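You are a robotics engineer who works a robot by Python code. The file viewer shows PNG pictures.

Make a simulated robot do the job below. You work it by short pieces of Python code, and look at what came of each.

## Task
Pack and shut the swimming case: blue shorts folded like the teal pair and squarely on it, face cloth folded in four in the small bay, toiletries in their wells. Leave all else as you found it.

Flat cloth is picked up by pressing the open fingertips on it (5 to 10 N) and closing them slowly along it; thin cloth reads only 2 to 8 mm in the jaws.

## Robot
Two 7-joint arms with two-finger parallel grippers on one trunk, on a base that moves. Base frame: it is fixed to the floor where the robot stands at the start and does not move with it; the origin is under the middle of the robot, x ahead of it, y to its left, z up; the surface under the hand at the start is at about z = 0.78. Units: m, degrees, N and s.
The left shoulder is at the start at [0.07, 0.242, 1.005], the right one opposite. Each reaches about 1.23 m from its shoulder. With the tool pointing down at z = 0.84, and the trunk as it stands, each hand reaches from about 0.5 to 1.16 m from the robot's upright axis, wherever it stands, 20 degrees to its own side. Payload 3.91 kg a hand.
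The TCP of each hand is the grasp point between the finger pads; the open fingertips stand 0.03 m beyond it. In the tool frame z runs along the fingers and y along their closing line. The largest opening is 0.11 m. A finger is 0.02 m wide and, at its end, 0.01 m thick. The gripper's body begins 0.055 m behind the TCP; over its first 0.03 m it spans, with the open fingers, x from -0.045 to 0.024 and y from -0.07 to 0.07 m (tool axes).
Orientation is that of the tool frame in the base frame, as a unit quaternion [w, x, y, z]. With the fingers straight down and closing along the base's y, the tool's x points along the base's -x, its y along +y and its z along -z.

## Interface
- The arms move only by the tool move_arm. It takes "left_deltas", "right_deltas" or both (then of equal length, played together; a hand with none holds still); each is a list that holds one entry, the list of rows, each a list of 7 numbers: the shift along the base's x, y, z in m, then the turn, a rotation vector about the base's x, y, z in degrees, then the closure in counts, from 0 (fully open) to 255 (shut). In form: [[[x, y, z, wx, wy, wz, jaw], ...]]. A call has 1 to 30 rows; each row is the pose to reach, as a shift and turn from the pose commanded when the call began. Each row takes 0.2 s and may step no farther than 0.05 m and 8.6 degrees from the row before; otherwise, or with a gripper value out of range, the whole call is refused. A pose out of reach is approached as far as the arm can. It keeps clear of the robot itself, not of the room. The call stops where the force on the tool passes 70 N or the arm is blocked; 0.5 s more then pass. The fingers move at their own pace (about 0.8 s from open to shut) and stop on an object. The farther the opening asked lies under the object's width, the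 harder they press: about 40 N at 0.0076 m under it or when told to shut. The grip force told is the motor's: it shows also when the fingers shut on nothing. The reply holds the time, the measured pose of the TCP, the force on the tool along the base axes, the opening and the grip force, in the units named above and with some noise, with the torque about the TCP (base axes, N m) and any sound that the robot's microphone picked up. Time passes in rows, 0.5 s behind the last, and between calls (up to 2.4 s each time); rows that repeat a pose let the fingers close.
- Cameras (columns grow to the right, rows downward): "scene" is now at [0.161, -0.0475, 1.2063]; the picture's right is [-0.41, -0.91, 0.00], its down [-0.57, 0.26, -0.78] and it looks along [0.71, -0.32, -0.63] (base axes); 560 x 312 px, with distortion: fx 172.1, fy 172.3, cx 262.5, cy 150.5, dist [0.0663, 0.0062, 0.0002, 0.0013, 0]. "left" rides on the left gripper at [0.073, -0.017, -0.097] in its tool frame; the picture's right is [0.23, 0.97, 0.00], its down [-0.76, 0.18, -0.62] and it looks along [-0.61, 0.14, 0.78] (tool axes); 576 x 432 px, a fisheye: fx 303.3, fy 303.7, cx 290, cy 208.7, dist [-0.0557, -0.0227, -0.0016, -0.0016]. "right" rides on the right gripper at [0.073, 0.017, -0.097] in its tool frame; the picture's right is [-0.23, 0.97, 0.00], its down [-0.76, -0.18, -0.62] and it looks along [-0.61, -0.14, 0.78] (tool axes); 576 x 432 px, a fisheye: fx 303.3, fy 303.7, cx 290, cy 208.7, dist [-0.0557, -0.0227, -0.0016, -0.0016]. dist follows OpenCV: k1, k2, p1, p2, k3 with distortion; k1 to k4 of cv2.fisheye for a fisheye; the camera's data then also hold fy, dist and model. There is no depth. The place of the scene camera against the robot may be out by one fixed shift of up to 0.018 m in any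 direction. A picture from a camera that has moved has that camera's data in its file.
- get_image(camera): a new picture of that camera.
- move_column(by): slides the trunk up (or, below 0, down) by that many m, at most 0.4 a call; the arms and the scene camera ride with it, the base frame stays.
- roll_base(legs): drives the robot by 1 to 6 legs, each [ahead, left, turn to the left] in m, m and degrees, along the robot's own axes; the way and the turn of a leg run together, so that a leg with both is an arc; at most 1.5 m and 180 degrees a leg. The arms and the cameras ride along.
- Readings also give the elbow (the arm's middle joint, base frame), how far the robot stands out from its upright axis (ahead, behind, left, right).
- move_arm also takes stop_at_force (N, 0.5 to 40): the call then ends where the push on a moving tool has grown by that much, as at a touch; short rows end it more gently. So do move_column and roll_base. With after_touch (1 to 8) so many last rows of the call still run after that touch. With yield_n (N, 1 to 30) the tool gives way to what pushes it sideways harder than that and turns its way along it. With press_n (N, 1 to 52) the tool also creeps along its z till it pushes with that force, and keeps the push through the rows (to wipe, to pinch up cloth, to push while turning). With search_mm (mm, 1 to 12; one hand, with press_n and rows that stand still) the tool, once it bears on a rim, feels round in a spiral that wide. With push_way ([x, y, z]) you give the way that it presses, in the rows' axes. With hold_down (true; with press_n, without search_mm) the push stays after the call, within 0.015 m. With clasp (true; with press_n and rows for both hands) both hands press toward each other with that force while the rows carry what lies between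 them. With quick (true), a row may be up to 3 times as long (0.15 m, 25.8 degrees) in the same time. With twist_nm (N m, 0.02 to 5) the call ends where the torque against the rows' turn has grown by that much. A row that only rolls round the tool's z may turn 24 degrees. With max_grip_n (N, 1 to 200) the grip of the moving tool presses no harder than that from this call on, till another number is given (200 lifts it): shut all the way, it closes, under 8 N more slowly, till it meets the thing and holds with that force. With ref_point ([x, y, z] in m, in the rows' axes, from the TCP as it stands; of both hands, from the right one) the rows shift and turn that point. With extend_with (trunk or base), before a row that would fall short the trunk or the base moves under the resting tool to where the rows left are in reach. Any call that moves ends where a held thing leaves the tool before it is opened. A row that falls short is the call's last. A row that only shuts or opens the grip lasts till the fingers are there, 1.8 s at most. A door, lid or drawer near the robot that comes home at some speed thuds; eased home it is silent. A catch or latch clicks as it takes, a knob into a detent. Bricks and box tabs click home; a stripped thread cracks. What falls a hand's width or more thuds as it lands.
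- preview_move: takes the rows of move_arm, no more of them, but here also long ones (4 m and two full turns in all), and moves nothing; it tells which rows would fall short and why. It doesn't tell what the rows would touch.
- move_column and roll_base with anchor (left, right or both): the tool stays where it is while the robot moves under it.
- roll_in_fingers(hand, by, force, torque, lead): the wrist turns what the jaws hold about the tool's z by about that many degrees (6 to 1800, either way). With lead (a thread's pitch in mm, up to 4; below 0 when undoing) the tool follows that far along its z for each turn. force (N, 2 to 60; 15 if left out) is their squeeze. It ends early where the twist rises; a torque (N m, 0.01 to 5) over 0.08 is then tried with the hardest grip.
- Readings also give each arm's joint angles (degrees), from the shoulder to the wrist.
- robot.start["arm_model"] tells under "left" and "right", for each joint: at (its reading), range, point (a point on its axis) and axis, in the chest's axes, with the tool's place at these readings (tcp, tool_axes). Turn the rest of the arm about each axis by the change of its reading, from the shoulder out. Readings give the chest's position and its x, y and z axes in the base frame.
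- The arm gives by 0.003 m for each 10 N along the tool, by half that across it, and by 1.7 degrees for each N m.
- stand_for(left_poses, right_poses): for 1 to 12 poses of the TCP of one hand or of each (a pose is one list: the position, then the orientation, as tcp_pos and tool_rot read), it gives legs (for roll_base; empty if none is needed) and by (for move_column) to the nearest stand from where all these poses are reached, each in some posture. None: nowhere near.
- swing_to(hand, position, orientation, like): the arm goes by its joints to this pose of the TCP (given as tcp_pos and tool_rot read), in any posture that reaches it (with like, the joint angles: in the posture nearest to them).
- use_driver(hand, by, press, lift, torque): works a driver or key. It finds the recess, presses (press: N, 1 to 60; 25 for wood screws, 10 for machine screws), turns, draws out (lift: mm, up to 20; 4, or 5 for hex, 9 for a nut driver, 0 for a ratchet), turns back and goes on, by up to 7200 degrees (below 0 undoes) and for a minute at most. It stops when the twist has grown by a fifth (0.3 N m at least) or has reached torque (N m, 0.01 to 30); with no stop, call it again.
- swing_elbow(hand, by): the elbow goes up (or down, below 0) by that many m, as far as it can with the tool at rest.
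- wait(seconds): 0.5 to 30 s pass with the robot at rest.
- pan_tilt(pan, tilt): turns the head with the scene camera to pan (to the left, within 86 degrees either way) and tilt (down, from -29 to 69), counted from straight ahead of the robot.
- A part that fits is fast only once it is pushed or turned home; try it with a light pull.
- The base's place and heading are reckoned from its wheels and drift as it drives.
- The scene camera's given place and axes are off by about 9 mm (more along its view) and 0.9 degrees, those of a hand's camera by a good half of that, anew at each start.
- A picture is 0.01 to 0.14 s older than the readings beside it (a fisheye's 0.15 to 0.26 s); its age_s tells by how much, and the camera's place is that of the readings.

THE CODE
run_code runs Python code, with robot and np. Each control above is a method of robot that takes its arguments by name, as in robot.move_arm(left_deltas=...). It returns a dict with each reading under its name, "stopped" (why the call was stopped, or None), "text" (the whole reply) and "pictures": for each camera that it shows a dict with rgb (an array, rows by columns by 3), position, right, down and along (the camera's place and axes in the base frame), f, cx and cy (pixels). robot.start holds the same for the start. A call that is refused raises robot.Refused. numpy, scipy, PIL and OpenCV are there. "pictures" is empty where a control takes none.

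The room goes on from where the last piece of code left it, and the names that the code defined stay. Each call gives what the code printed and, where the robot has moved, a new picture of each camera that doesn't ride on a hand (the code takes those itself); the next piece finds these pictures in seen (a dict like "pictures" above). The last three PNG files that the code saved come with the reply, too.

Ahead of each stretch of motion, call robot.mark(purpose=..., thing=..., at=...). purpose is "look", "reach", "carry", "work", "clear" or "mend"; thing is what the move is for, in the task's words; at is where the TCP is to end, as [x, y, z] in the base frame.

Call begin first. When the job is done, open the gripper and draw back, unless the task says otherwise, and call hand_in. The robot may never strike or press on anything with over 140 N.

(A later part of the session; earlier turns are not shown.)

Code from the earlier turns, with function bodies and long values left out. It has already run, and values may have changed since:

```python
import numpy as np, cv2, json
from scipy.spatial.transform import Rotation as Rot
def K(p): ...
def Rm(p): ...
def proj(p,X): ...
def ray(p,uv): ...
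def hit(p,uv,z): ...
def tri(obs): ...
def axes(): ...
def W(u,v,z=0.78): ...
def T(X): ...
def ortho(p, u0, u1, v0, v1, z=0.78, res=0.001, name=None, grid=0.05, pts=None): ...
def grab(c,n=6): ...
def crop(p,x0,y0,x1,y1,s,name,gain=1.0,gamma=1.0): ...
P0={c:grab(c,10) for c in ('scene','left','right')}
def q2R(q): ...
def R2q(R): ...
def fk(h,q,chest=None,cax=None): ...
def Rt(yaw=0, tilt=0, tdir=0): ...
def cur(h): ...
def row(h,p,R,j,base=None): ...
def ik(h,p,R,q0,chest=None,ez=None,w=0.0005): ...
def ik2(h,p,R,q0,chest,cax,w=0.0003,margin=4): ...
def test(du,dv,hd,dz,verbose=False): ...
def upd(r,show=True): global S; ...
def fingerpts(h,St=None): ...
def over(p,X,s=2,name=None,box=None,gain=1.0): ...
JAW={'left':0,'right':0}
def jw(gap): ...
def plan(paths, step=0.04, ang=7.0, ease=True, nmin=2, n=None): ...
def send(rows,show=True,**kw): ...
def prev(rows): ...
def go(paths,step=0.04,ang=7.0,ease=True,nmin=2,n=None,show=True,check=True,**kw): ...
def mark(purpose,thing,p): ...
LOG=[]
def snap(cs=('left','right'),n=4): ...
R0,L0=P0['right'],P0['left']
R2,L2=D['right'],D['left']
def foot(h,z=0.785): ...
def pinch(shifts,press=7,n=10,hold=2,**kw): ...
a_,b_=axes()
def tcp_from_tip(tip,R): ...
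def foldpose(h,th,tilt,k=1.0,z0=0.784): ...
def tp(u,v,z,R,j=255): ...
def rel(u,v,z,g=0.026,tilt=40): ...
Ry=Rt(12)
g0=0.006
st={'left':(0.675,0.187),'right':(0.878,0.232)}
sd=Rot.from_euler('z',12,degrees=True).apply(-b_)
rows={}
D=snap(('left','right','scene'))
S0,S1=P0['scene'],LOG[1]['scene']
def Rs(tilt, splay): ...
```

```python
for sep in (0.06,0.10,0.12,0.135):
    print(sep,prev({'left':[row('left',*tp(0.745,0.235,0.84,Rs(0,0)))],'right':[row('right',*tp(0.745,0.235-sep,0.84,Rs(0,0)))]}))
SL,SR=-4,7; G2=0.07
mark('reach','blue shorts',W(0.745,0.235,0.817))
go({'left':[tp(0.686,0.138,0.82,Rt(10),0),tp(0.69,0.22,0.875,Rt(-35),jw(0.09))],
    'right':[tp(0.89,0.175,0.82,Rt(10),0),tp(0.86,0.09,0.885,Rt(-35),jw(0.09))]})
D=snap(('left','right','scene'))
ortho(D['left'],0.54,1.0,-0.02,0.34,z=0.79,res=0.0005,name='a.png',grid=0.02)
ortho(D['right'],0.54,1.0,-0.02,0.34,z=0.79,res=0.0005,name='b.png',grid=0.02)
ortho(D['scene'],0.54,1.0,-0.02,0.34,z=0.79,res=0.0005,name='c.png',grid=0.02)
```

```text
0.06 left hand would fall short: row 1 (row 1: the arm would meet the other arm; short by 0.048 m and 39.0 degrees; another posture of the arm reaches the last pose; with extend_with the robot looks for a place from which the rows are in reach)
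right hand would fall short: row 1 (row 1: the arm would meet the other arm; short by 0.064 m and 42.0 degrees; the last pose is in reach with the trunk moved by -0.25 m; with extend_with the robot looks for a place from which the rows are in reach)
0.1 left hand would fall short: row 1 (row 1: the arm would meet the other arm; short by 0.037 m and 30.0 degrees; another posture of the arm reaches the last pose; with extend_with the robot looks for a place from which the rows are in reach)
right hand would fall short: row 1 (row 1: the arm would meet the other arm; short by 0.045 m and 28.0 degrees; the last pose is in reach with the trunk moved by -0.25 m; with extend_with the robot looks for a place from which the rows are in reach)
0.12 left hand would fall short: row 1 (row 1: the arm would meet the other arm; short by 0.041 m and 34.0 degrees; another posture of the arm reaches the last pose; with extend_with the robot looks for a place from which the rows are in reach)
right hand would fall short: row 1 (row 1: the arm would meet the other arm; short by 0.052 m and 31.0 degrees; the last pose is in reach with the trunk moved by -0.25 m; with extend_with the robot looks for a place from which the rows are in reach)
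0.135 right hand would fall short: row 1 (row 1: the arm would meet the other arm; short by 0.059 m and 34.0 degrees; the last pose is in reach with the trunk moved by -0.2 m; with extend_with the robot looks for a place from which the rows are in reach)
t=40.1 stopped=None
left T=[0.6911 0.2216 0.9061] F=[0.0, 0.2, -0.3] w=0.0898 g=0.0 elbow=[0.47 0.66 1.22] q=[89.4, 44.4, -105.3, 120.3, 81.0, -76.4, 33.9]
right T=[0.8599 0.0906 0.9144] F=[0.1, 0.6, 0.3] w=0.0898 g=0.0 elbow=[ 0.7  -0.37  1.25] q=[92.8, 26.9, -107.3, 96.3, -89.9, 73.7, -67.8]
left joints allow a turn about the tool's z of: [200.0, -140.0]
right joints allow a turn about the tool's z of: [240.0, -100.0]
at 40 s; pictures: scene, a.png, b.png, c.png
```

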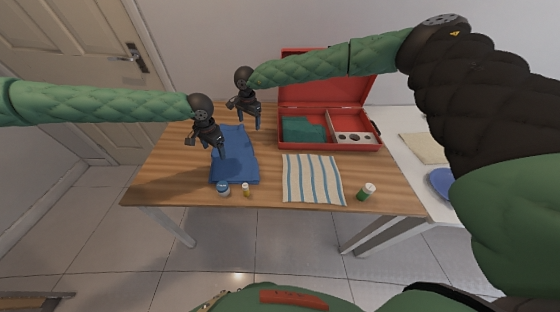

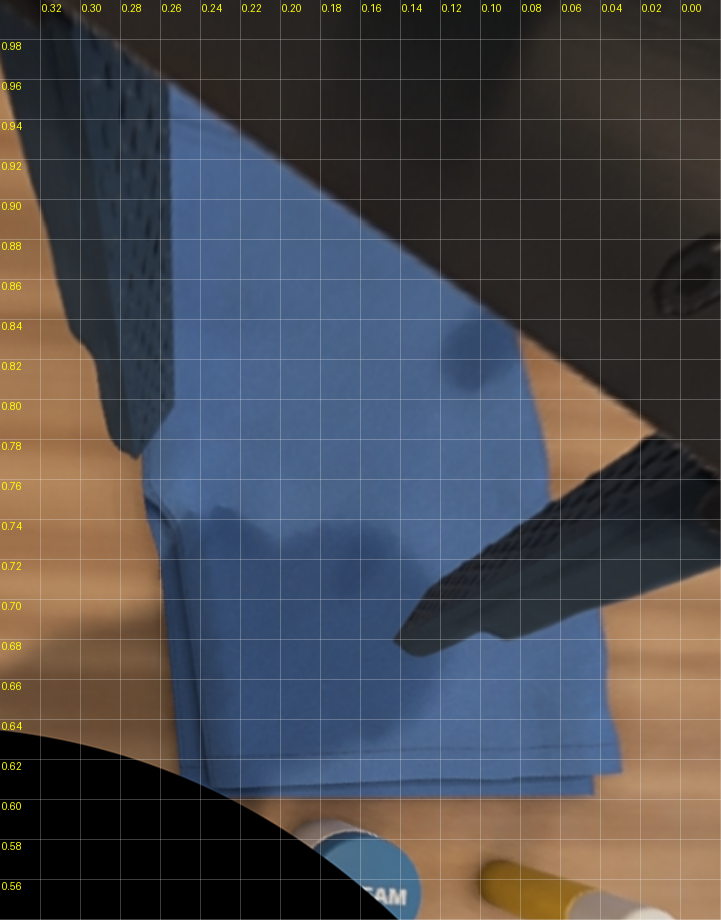

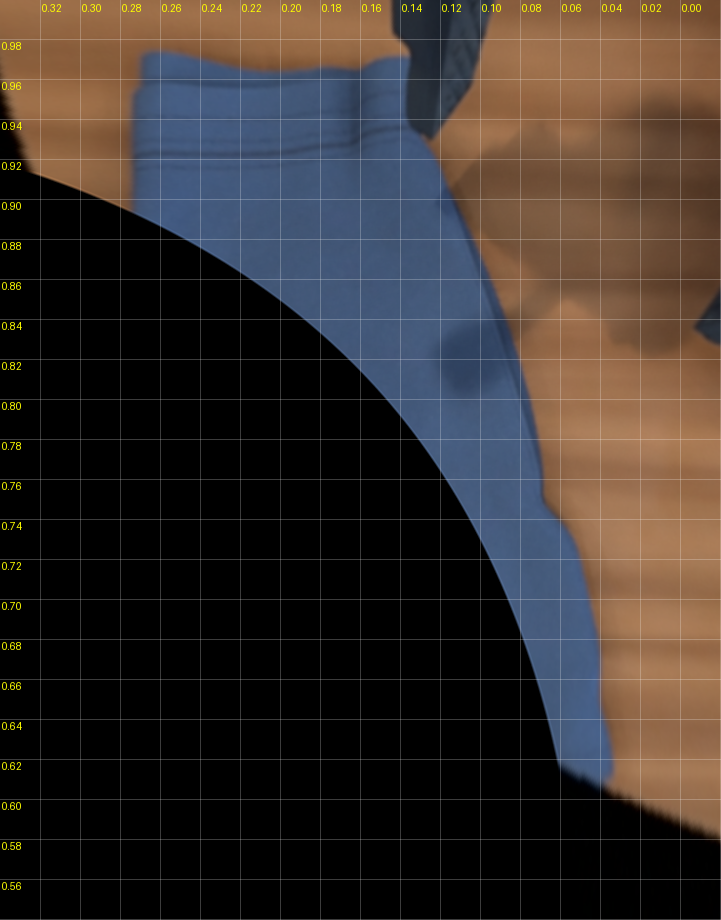

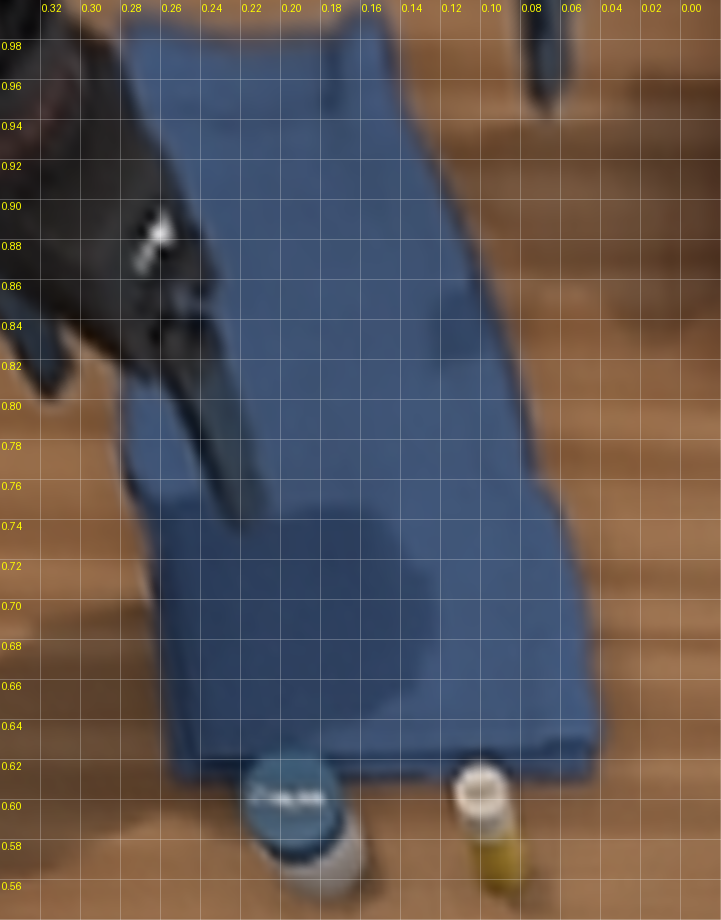

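```python
VL,VR,UP=0.231,0.089,0.752
rows=plan({'left':[tp(0.735,0.24,0.85,Rt(-78,SL,90),jw(G2)),tp(UP,VL,0.825,Rs(0,SL),jw(G2)),tp(UP,VL,0.80,Rs(0,SL),jw(G2))],
    'right':[tp(0.785,0.07,0.855,Rt(-78,SR,90),jw(G2)),tp(UP,VR,0.825,Rs(0,SR),jw(G2)),tp(UP,VR,0.80,Rs(0,SR),jw(G2))]})
t=prev(rows);print(t); assert 'every row is in reach' in t
send(rows)
D=snap(('left','right','scene'))
ortho(D['left'],0.64,0.86,0.14,0.34,z=0.79,res=0.0003,name='a.png',grid=0.02,pts=foot('left'))
ortho(D['right'],0.64,0.86,0.0,0.2,z=0.79,res=0.0003,name='b.png',grid=0.02,pts=foot('right'))
over(D['scene'],None,6,'c.png',(110,50,330,220),1.3)
```

```text
every row is in reach
t=43.4 stopped=None
left T=[0.7515 0.2322 0.8283] F=[-0.8, -0.4, 0.7] w=0.0699 g=0.0 elbow=[0.48 0.64 1.2 ] q=[85.6, 41.9, -108.4, 109.3, 80.7, -67.1, -28.3]
right T=[0.7529 0.0839 0.8303] F=[-0.5, -0.4, 0.8] w=0.0702 g=0.0 elbow=[ 0.69 -0.41  1.19] q=[86.0, 31.1, -109.1, 108.8, -100.7, 64.2, -2.1]
left joints allow a turn about the tool's z of: [140.0, -200.0]
right joints allow a turn about the tool's z of: [180.0, -170.0]
at 43 s; pictures: scene, a.png, b.png, c.png
```

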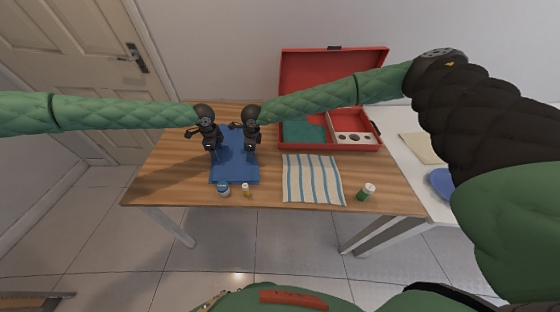

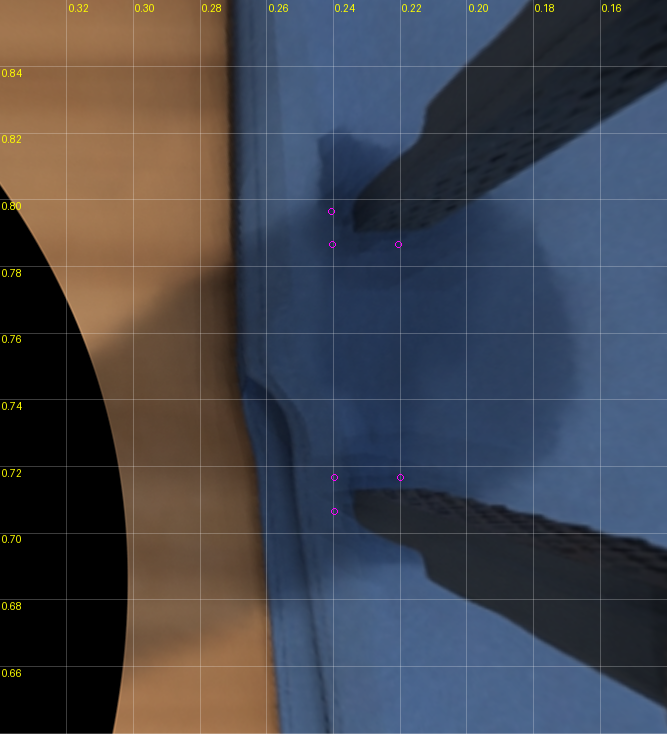

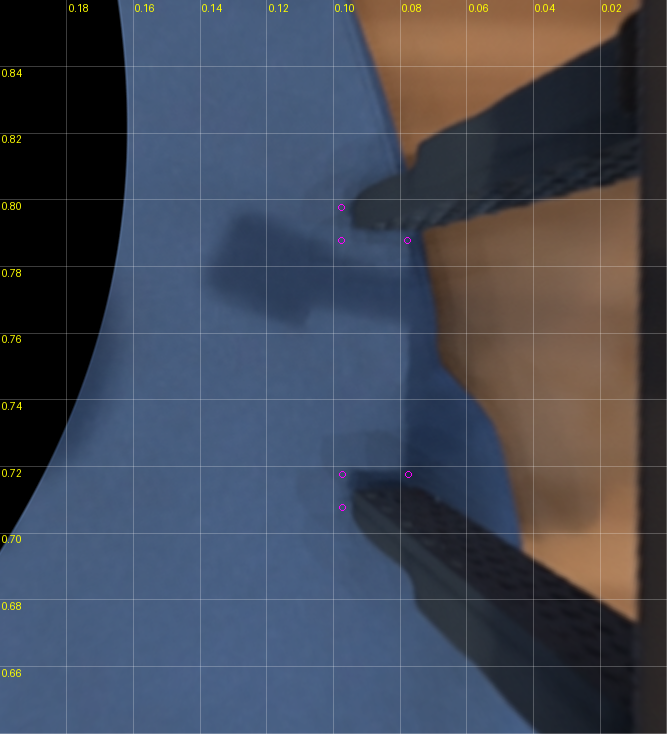

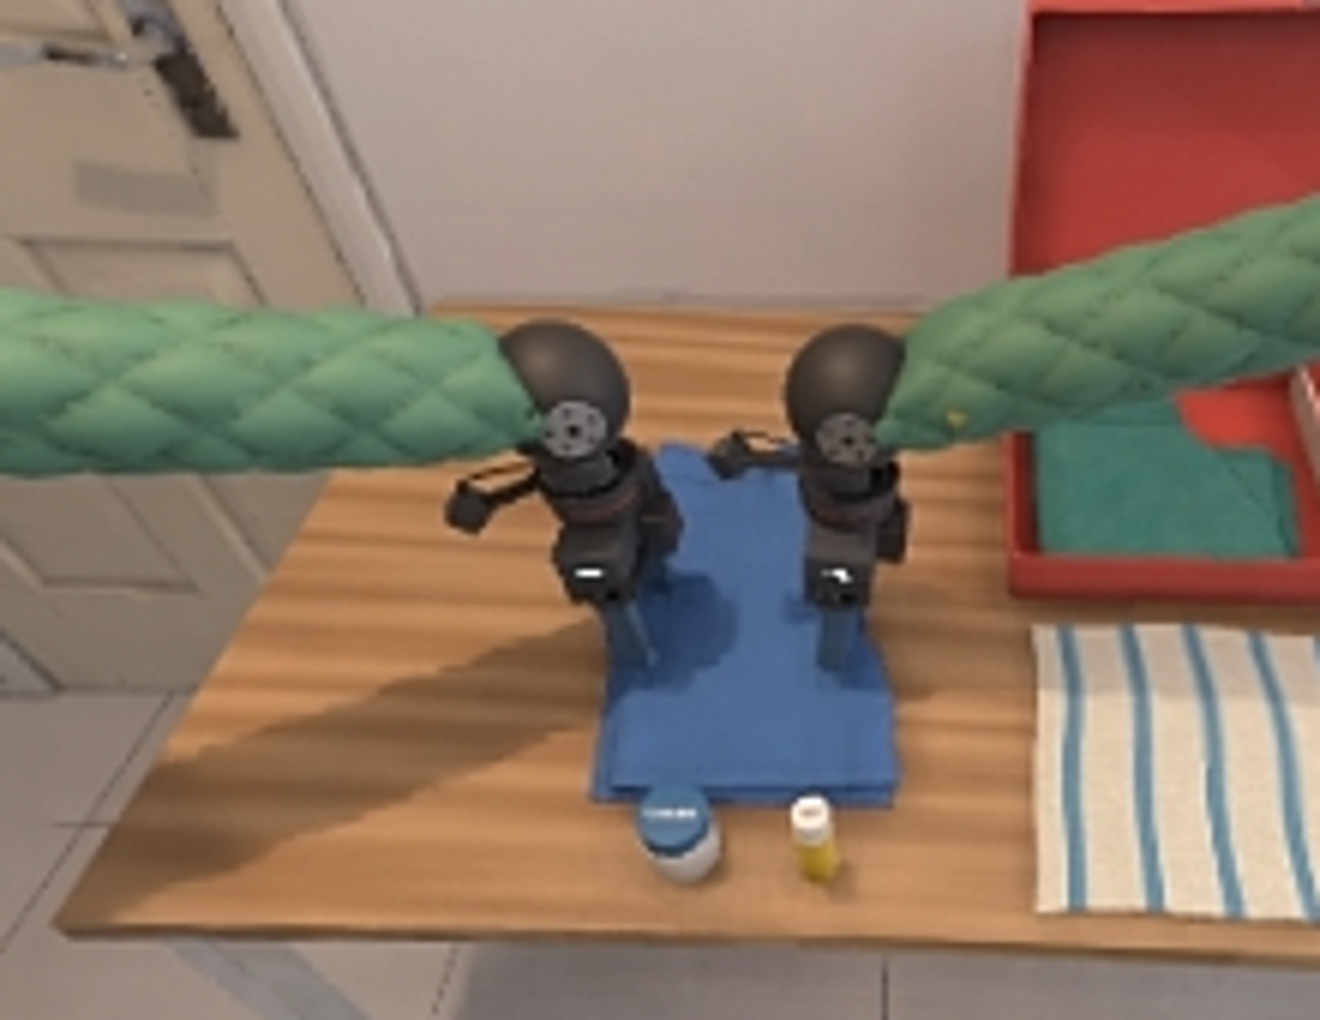

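```python
SR=5
rows={'left':[row('left',*tp(UP,0.231,0.791,Rs(0,SL),JAW['left']))]*6,'right':[row('right',*tp(UP,0.092,0.791,Rs(0,SR),JAW['right']))]*6}
for h in rows:
    j0=JAW[h]; b=rows[h][-1][:6]; n=14
    rows[h]=rows[h]+[b+[int(round(j0+(255-j0)*k/n))] for k in range(1,n+1)]+[b+[255]]*2
r=send(rows,press_n=8)
D=snap(('left','right','scene'))
over(D['left'],None,2,'a.png',gain=1.3); over(D['right'],None,2,'b.png',gain=1.3); over(D['scene'],None,6,'c.png',(110,50,330,220),1.3)
```

```text
t=50.8 stopped=None
left T=[0.7523 0.232  0.8154] F=[1.8, -1.2, 8.5] w=0.0091 g=40.1 elbow=[0.49 0.64 1.19] q=[84.2, 41.4, -108.3, 108.3, 79.8, -66.8, -29.2]
right T=[0.7517 0.0918 0.8154] F=[0.2, 1.3, 7.2] w=0.0106 g=36.2 elbow=[ 0.69 -0.4   1.19] q=[85.1, 29.4, -109.6, 107.1, -101.4, 65.1, -1.6]
left joints allow a turn about the tool's z of: [140.0, -200.0]
right joints allow a turn about the tool's z of: [180.0, -170.0]
at 51 s; pictures: scene, a.png, b.png, c.png
```

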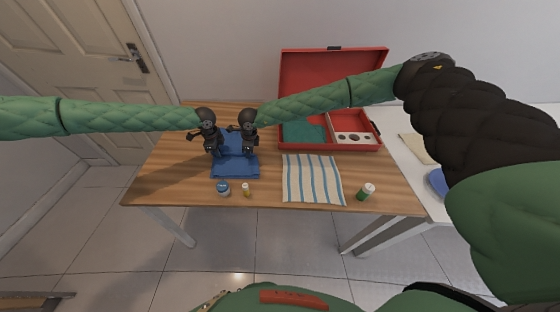

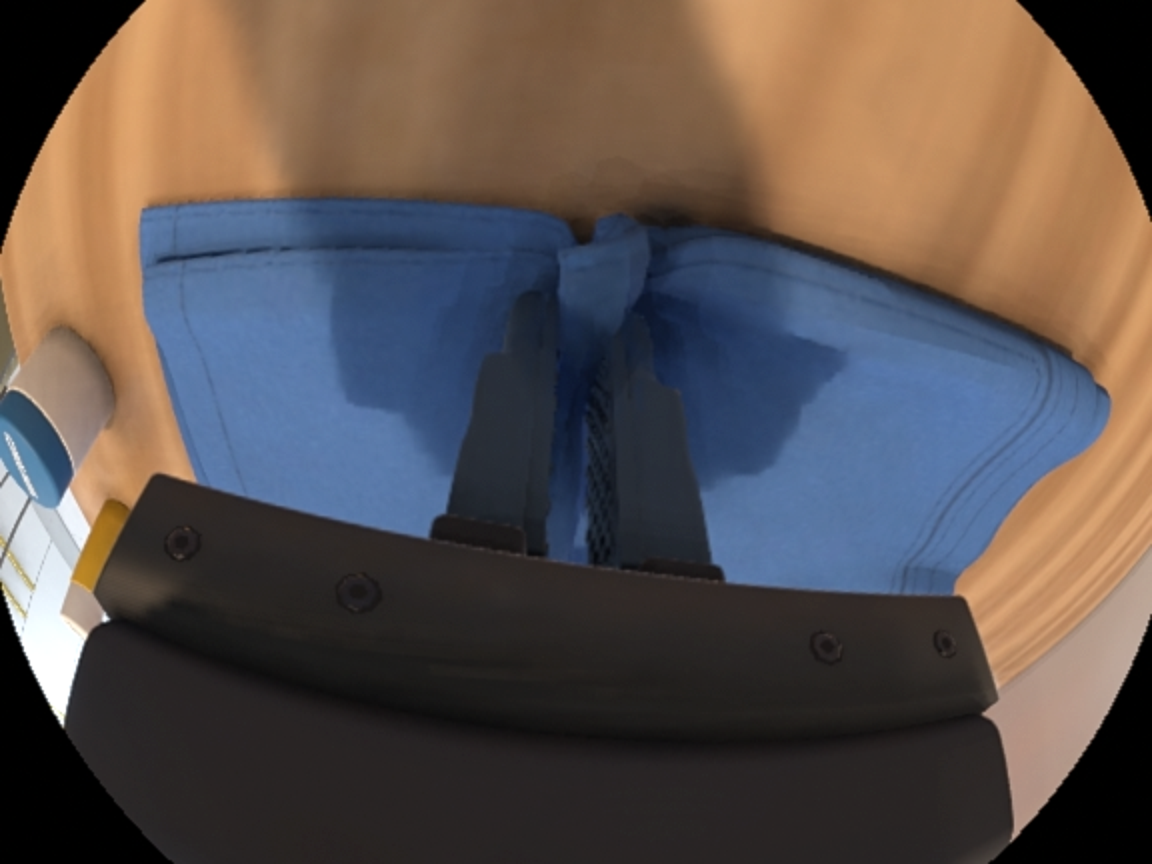

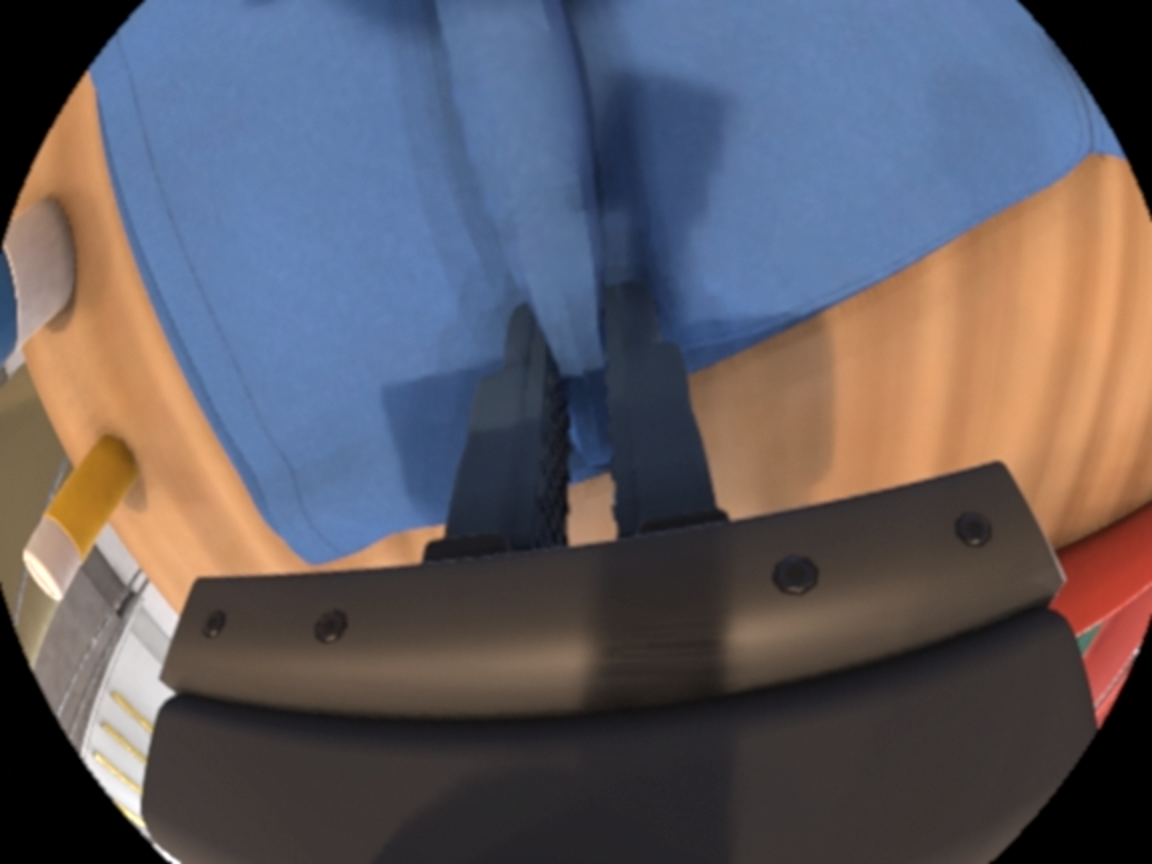

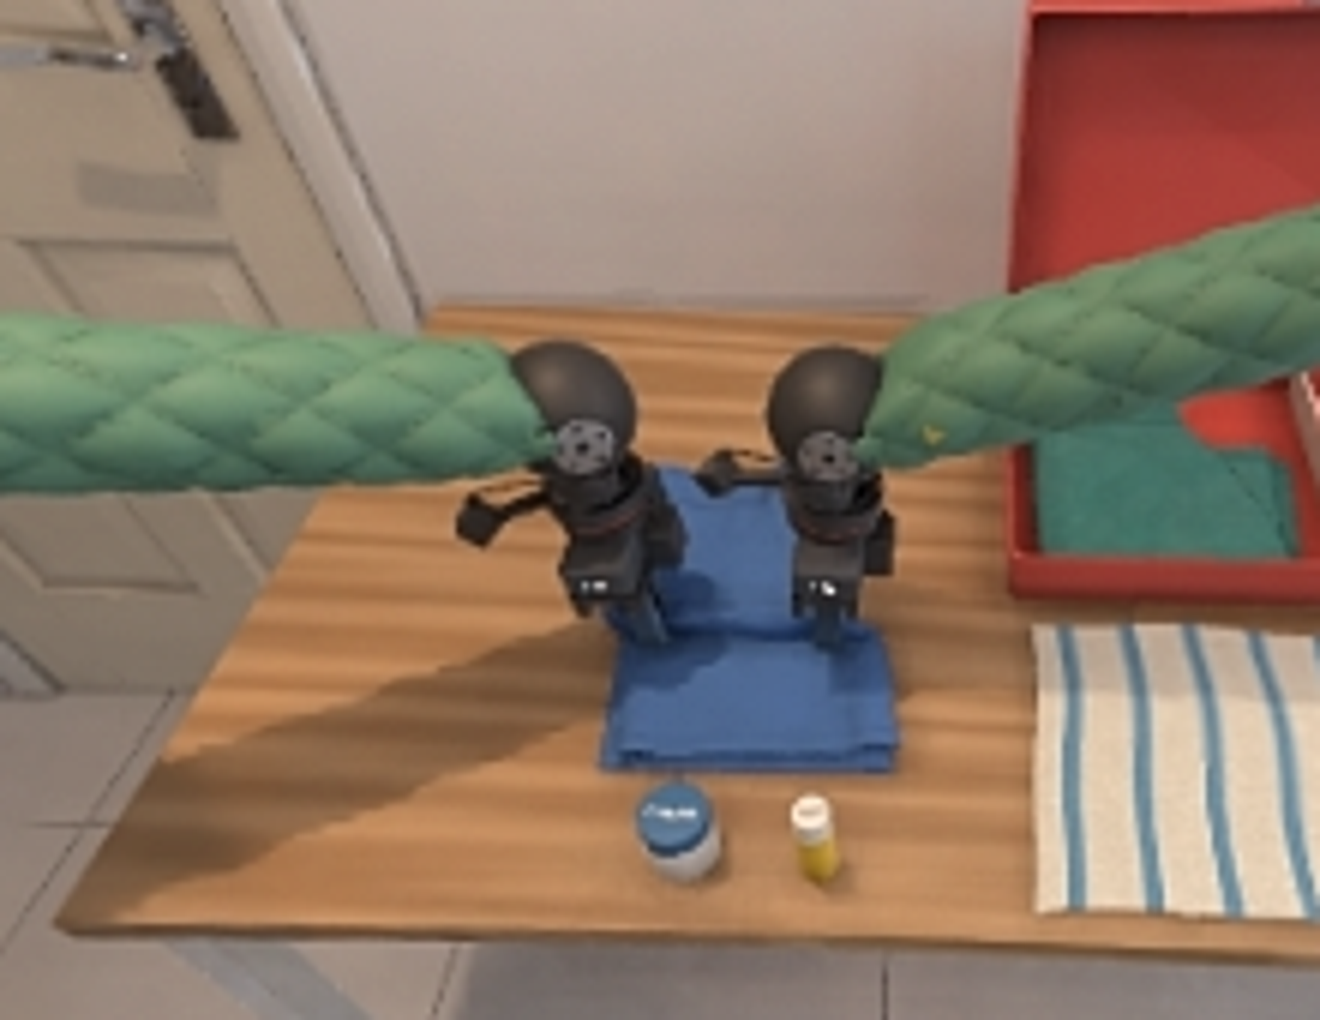

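```python
VL,VR=0.230,0.094
def both(u,dv,z,tilt,j=255): return {'left':tp(u,VL+dv,z,Rs(tilt,SL),j),'right':tp(u,VR+dv,z,Rs(tilt,SR),j)}
def two(ws): return {h:[w[h] for w in ws] for h in ws[0]}
mark('carry','blue shorts',W(0.835,-0.12,0.845))
go(two([both(0.755,0,0.86,0),both(0.775,-0.005,0.97,3),both(0.82,-0.06,1.045,8)]),step=0.03)
D=snap(('left','right','scene'))
over(D['left'],None,2,'a.png',gain=1.3); over(D['right'],None,2,'b.png',gain=1.3); over(D['scene'],None,6,'c.png',(150,20,400,210),1.3)
```

```text
t=54.4 stopped=None
left T=[0.8142 0.1714 1.0704] F=[-0.5, -1.1, -0.5] w=0.0088 g=39.7 elbow=[0.52 0.61 1.3 ] q=[99.5, 37.3, -98.5, 108.7, 90.6, -77.8, -26.9]
right T=[0.8153 0.0302 1.0694] F=[0.7, -0.2, -0.8] w=0.0098 g=33.2 elbow=[ 0.66 -0.47  1.32] q=[101.6, 38.3, -100.9, 112.1, -91.0, 76.9, -8.3]
left joints allow a turn about the tool's z of: [140.0, -200.0]
right joints allow a turn about the tool's z of: [180.0, -160.0]
at 55 s; pictures: scene, a.png, b.png, c.png
```

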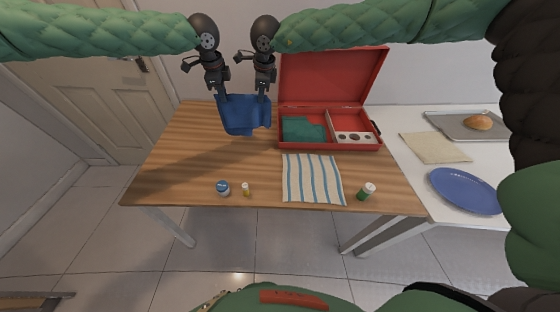

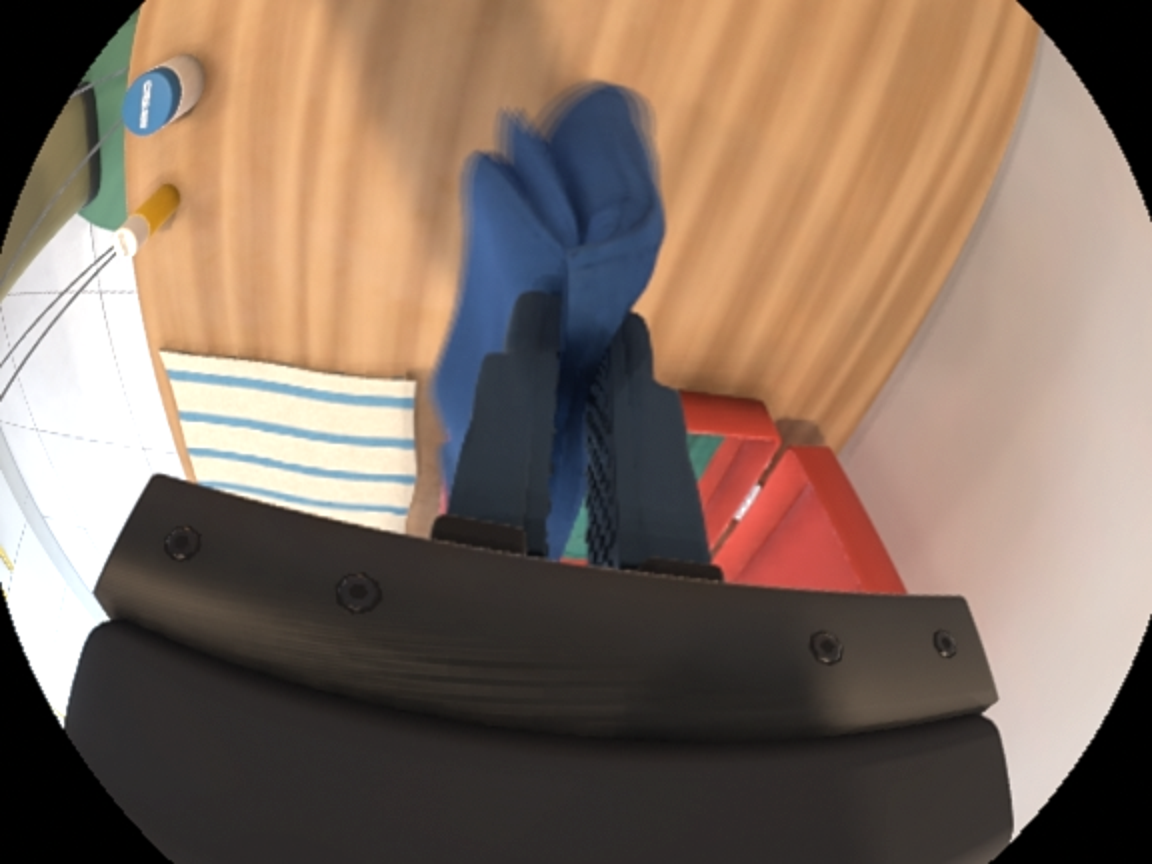

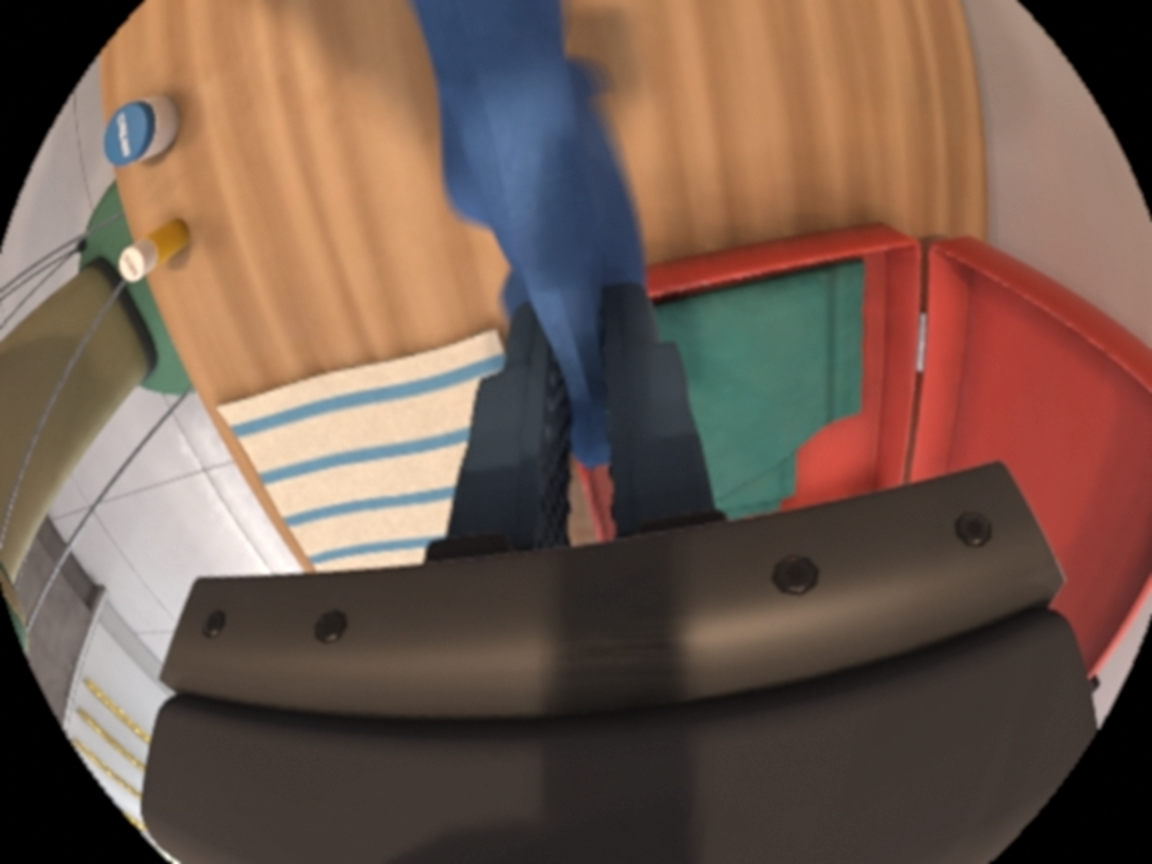

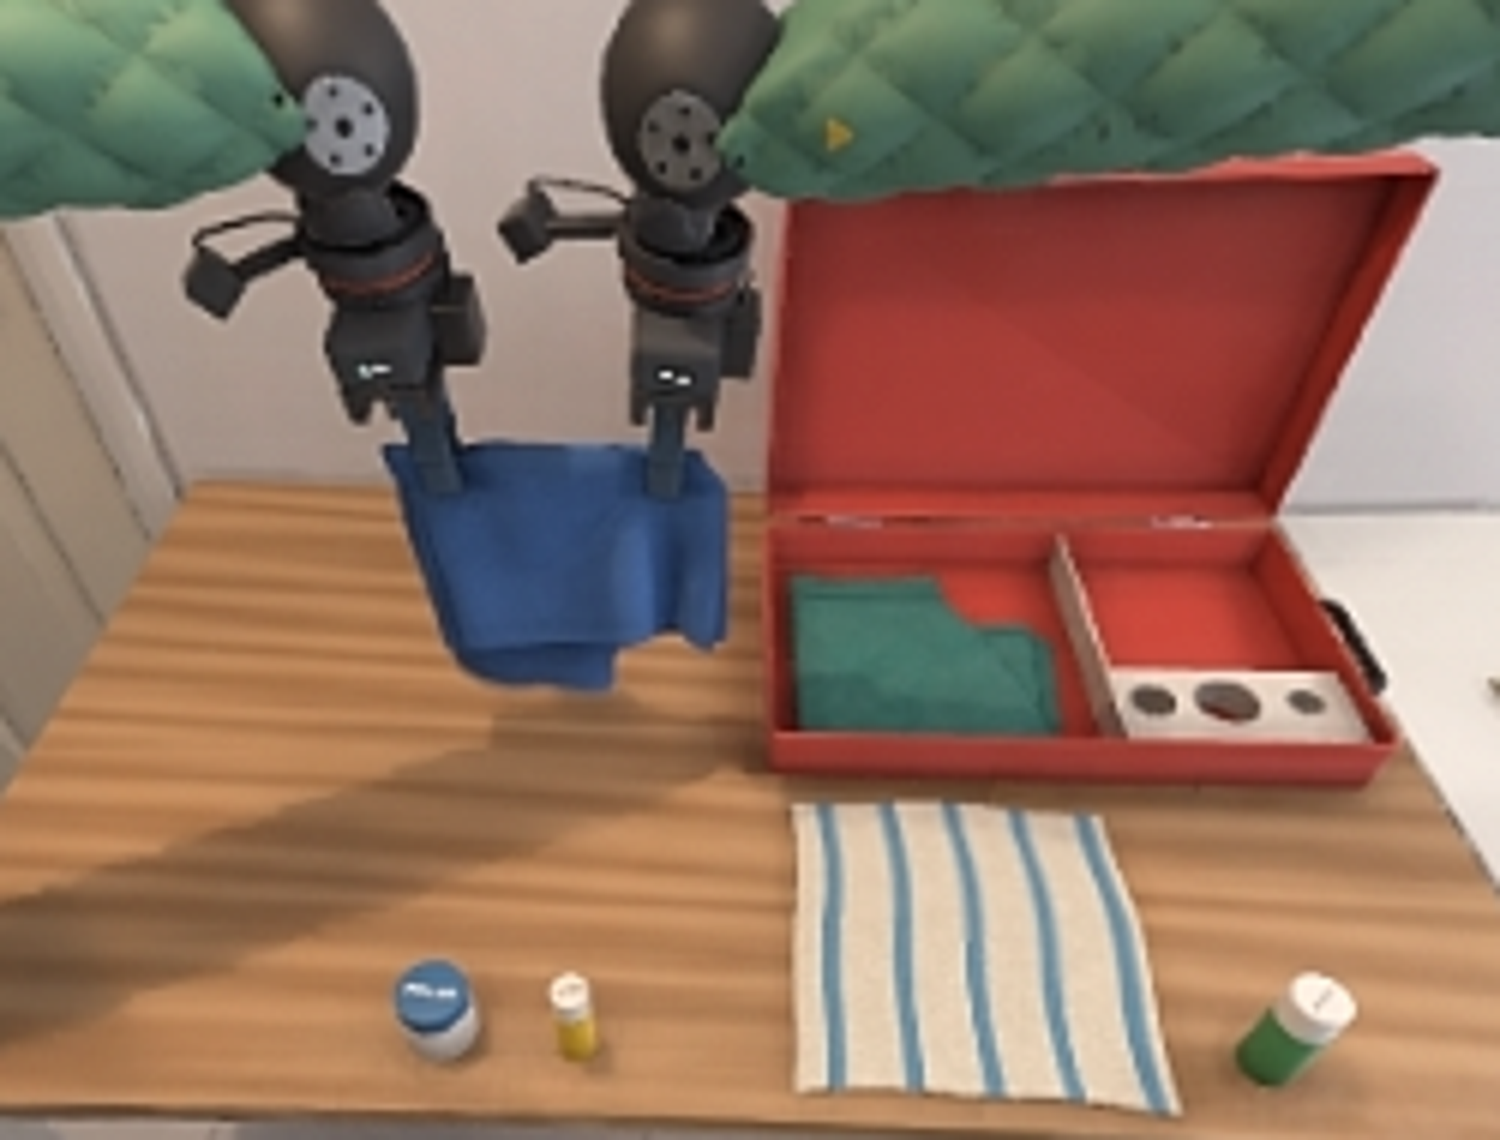

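```python
R3=D['right'];L3=D['left']
for k,o in {'teal waist R':[(R0,(216.2,271.2)),(R2,(130.2,252.1)),(R3,(430,207))],
 'teal waist L':[(R2,(209,257)),(R3,(431.5,130))],
 'back-left top':[(R3,(458.5,120)),(L3,(389.5,219))],
 'lid hinge-left rim':[(R3,(464.5,123)),(L3,(393.5,223))],
 'teal cross':[(R0,(204.2,244.2)),(R2,(106.6,222.4)),(R3,(398,226))]}.items():
    X,e=tri(o);print(k,T(X),e)
ortho(R3,0.76,1.16,-0.4,0.0,z=0.795,res=0.0005,name='a.png',grid=0.02)
ortho(R2,0.76,1.16,-0.4,0.0,z=0.795,res=0.0005,name='b.png',grid=0.02)
D2=snap(('left','right'),2)
over(D2['left'],None,4,'c.png',(180,20,380,300),1.5)
```

```text
teal waist R [ 1.0428 -0.2229  0.7887] [0.0018, 0.003, 0.0027]
teal waist L [ 1.0572 -0.0859  0.7766] [0.0013, 0.0013]
back-left top [ 1.0702 -0.0502  0.8366] [0.0002, 0.0002]
lid hinge-left rim [ 1.0788 -0.0544  0.8412] [0.0001, 0.0001]
teal cross [ 0.9782 -0.2445  0.7872] [0.0016, 0.0026, 0.0024]
at 58 s; pictures: a.png, b.png, c.png
```

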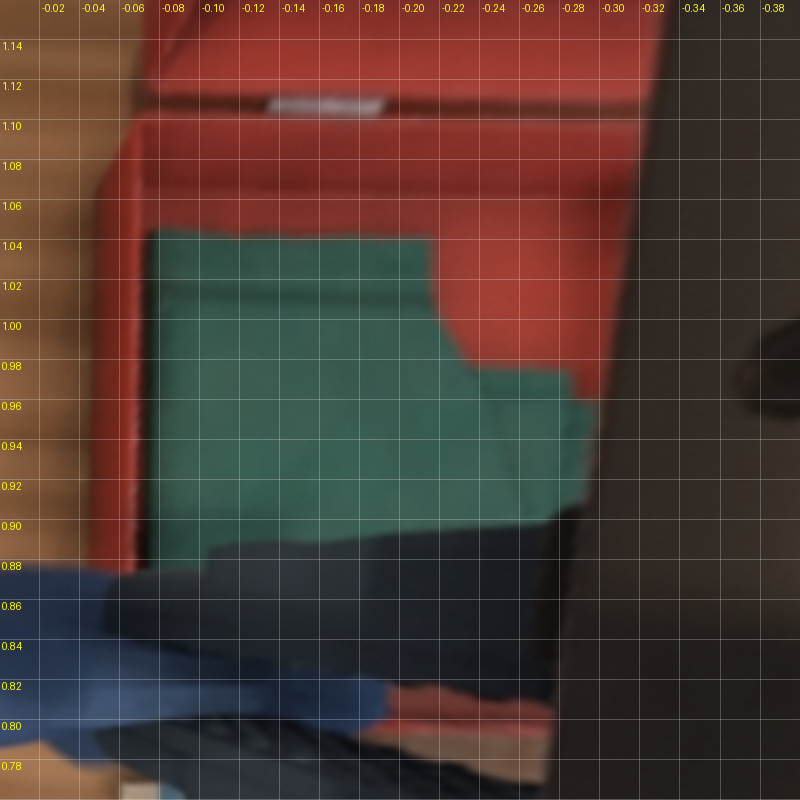

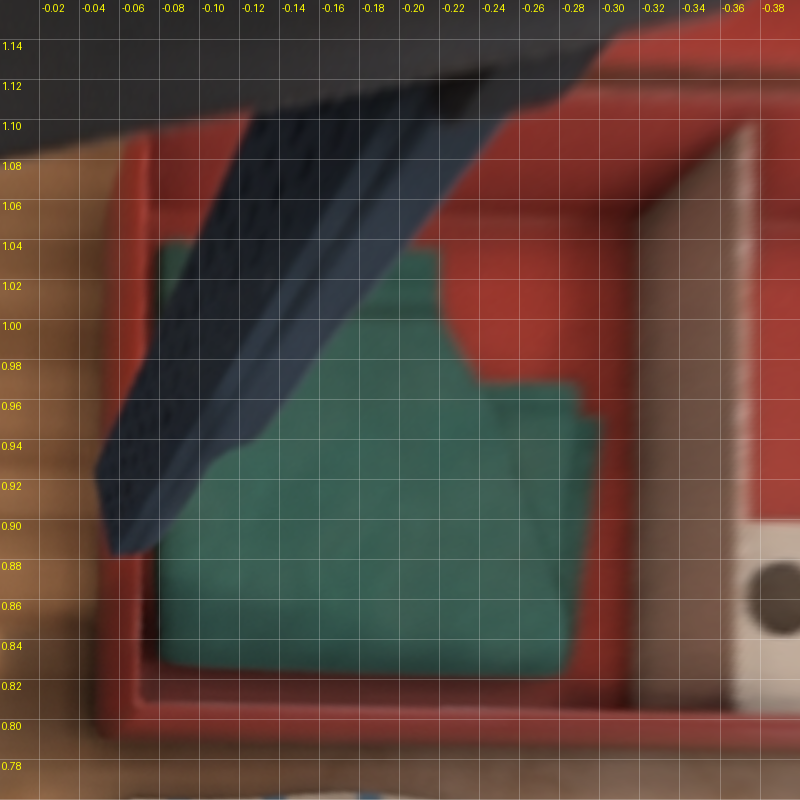

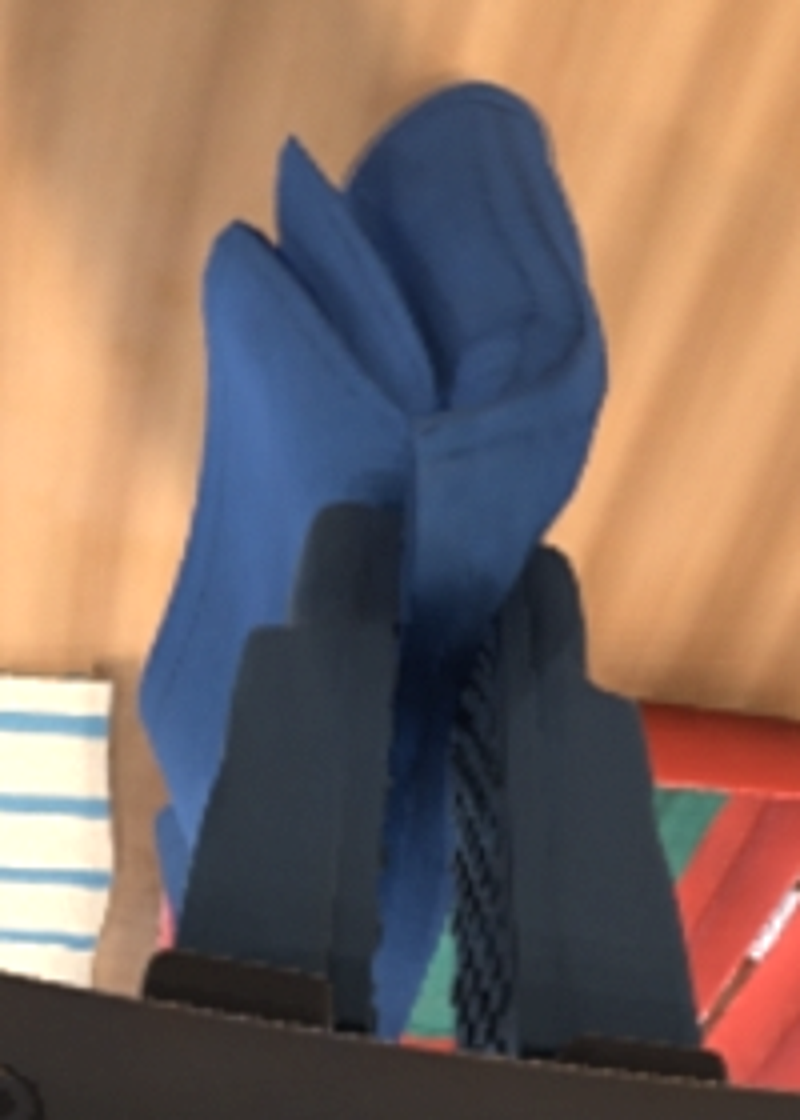

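```python
DV=-0.348
def both(u,dv,z,tilt,j=255,sk=0.0): return {'left':tp(u+sk/2,VL+dv,z,Rs(tilt,SL),j),'right':tp(u-sk/2,VR+dv,z,Rs(tilt,SR),j)}
go(two([both(0.92,-0.22,1.05,20),both(0.995,DV+0.008,1.04,30,sk=0.003),both(1.018,DV,0.985,33,sk=0.003)]),step=0.03)
D=snap(('left','right','scene'),2)
over(D['left'],None,2,'a.png',gain=1.3); over(D['right'],None,2,'b.png',gain=1.3); over(D['scene'],None,8,'c.png',(240,30,400,170),1.3)
```

```text
t=62.4 stopped=None
left T=[ 1.0047 -0.1146  1.0087] F=[-0.5, 0.0, -0.9] w=0.0084 g=40.1 elbow=[0.65 0.33 1.27] q=[94.4, 4.4, -102.4, 78.6, 65.1, -63.6, -15.6]
right T=[ 1.0014 -0.2569  1.0088] F=[-0.9, 0.3, 0.1] w=0.0091 g=31.0 elbow=[ 0.55 -0.63  1.26] q=[97.3, 59.1, -105.5, 102.6, -114.9, 56.7, -30.6]
left joints allow a turn about the tool's z of: [160.0, -230.0]
right joints allow a turn about the tool's z of: [210.0, -150.0]
at 63 s; pictures: scene, a.png, b.png, c.png
```

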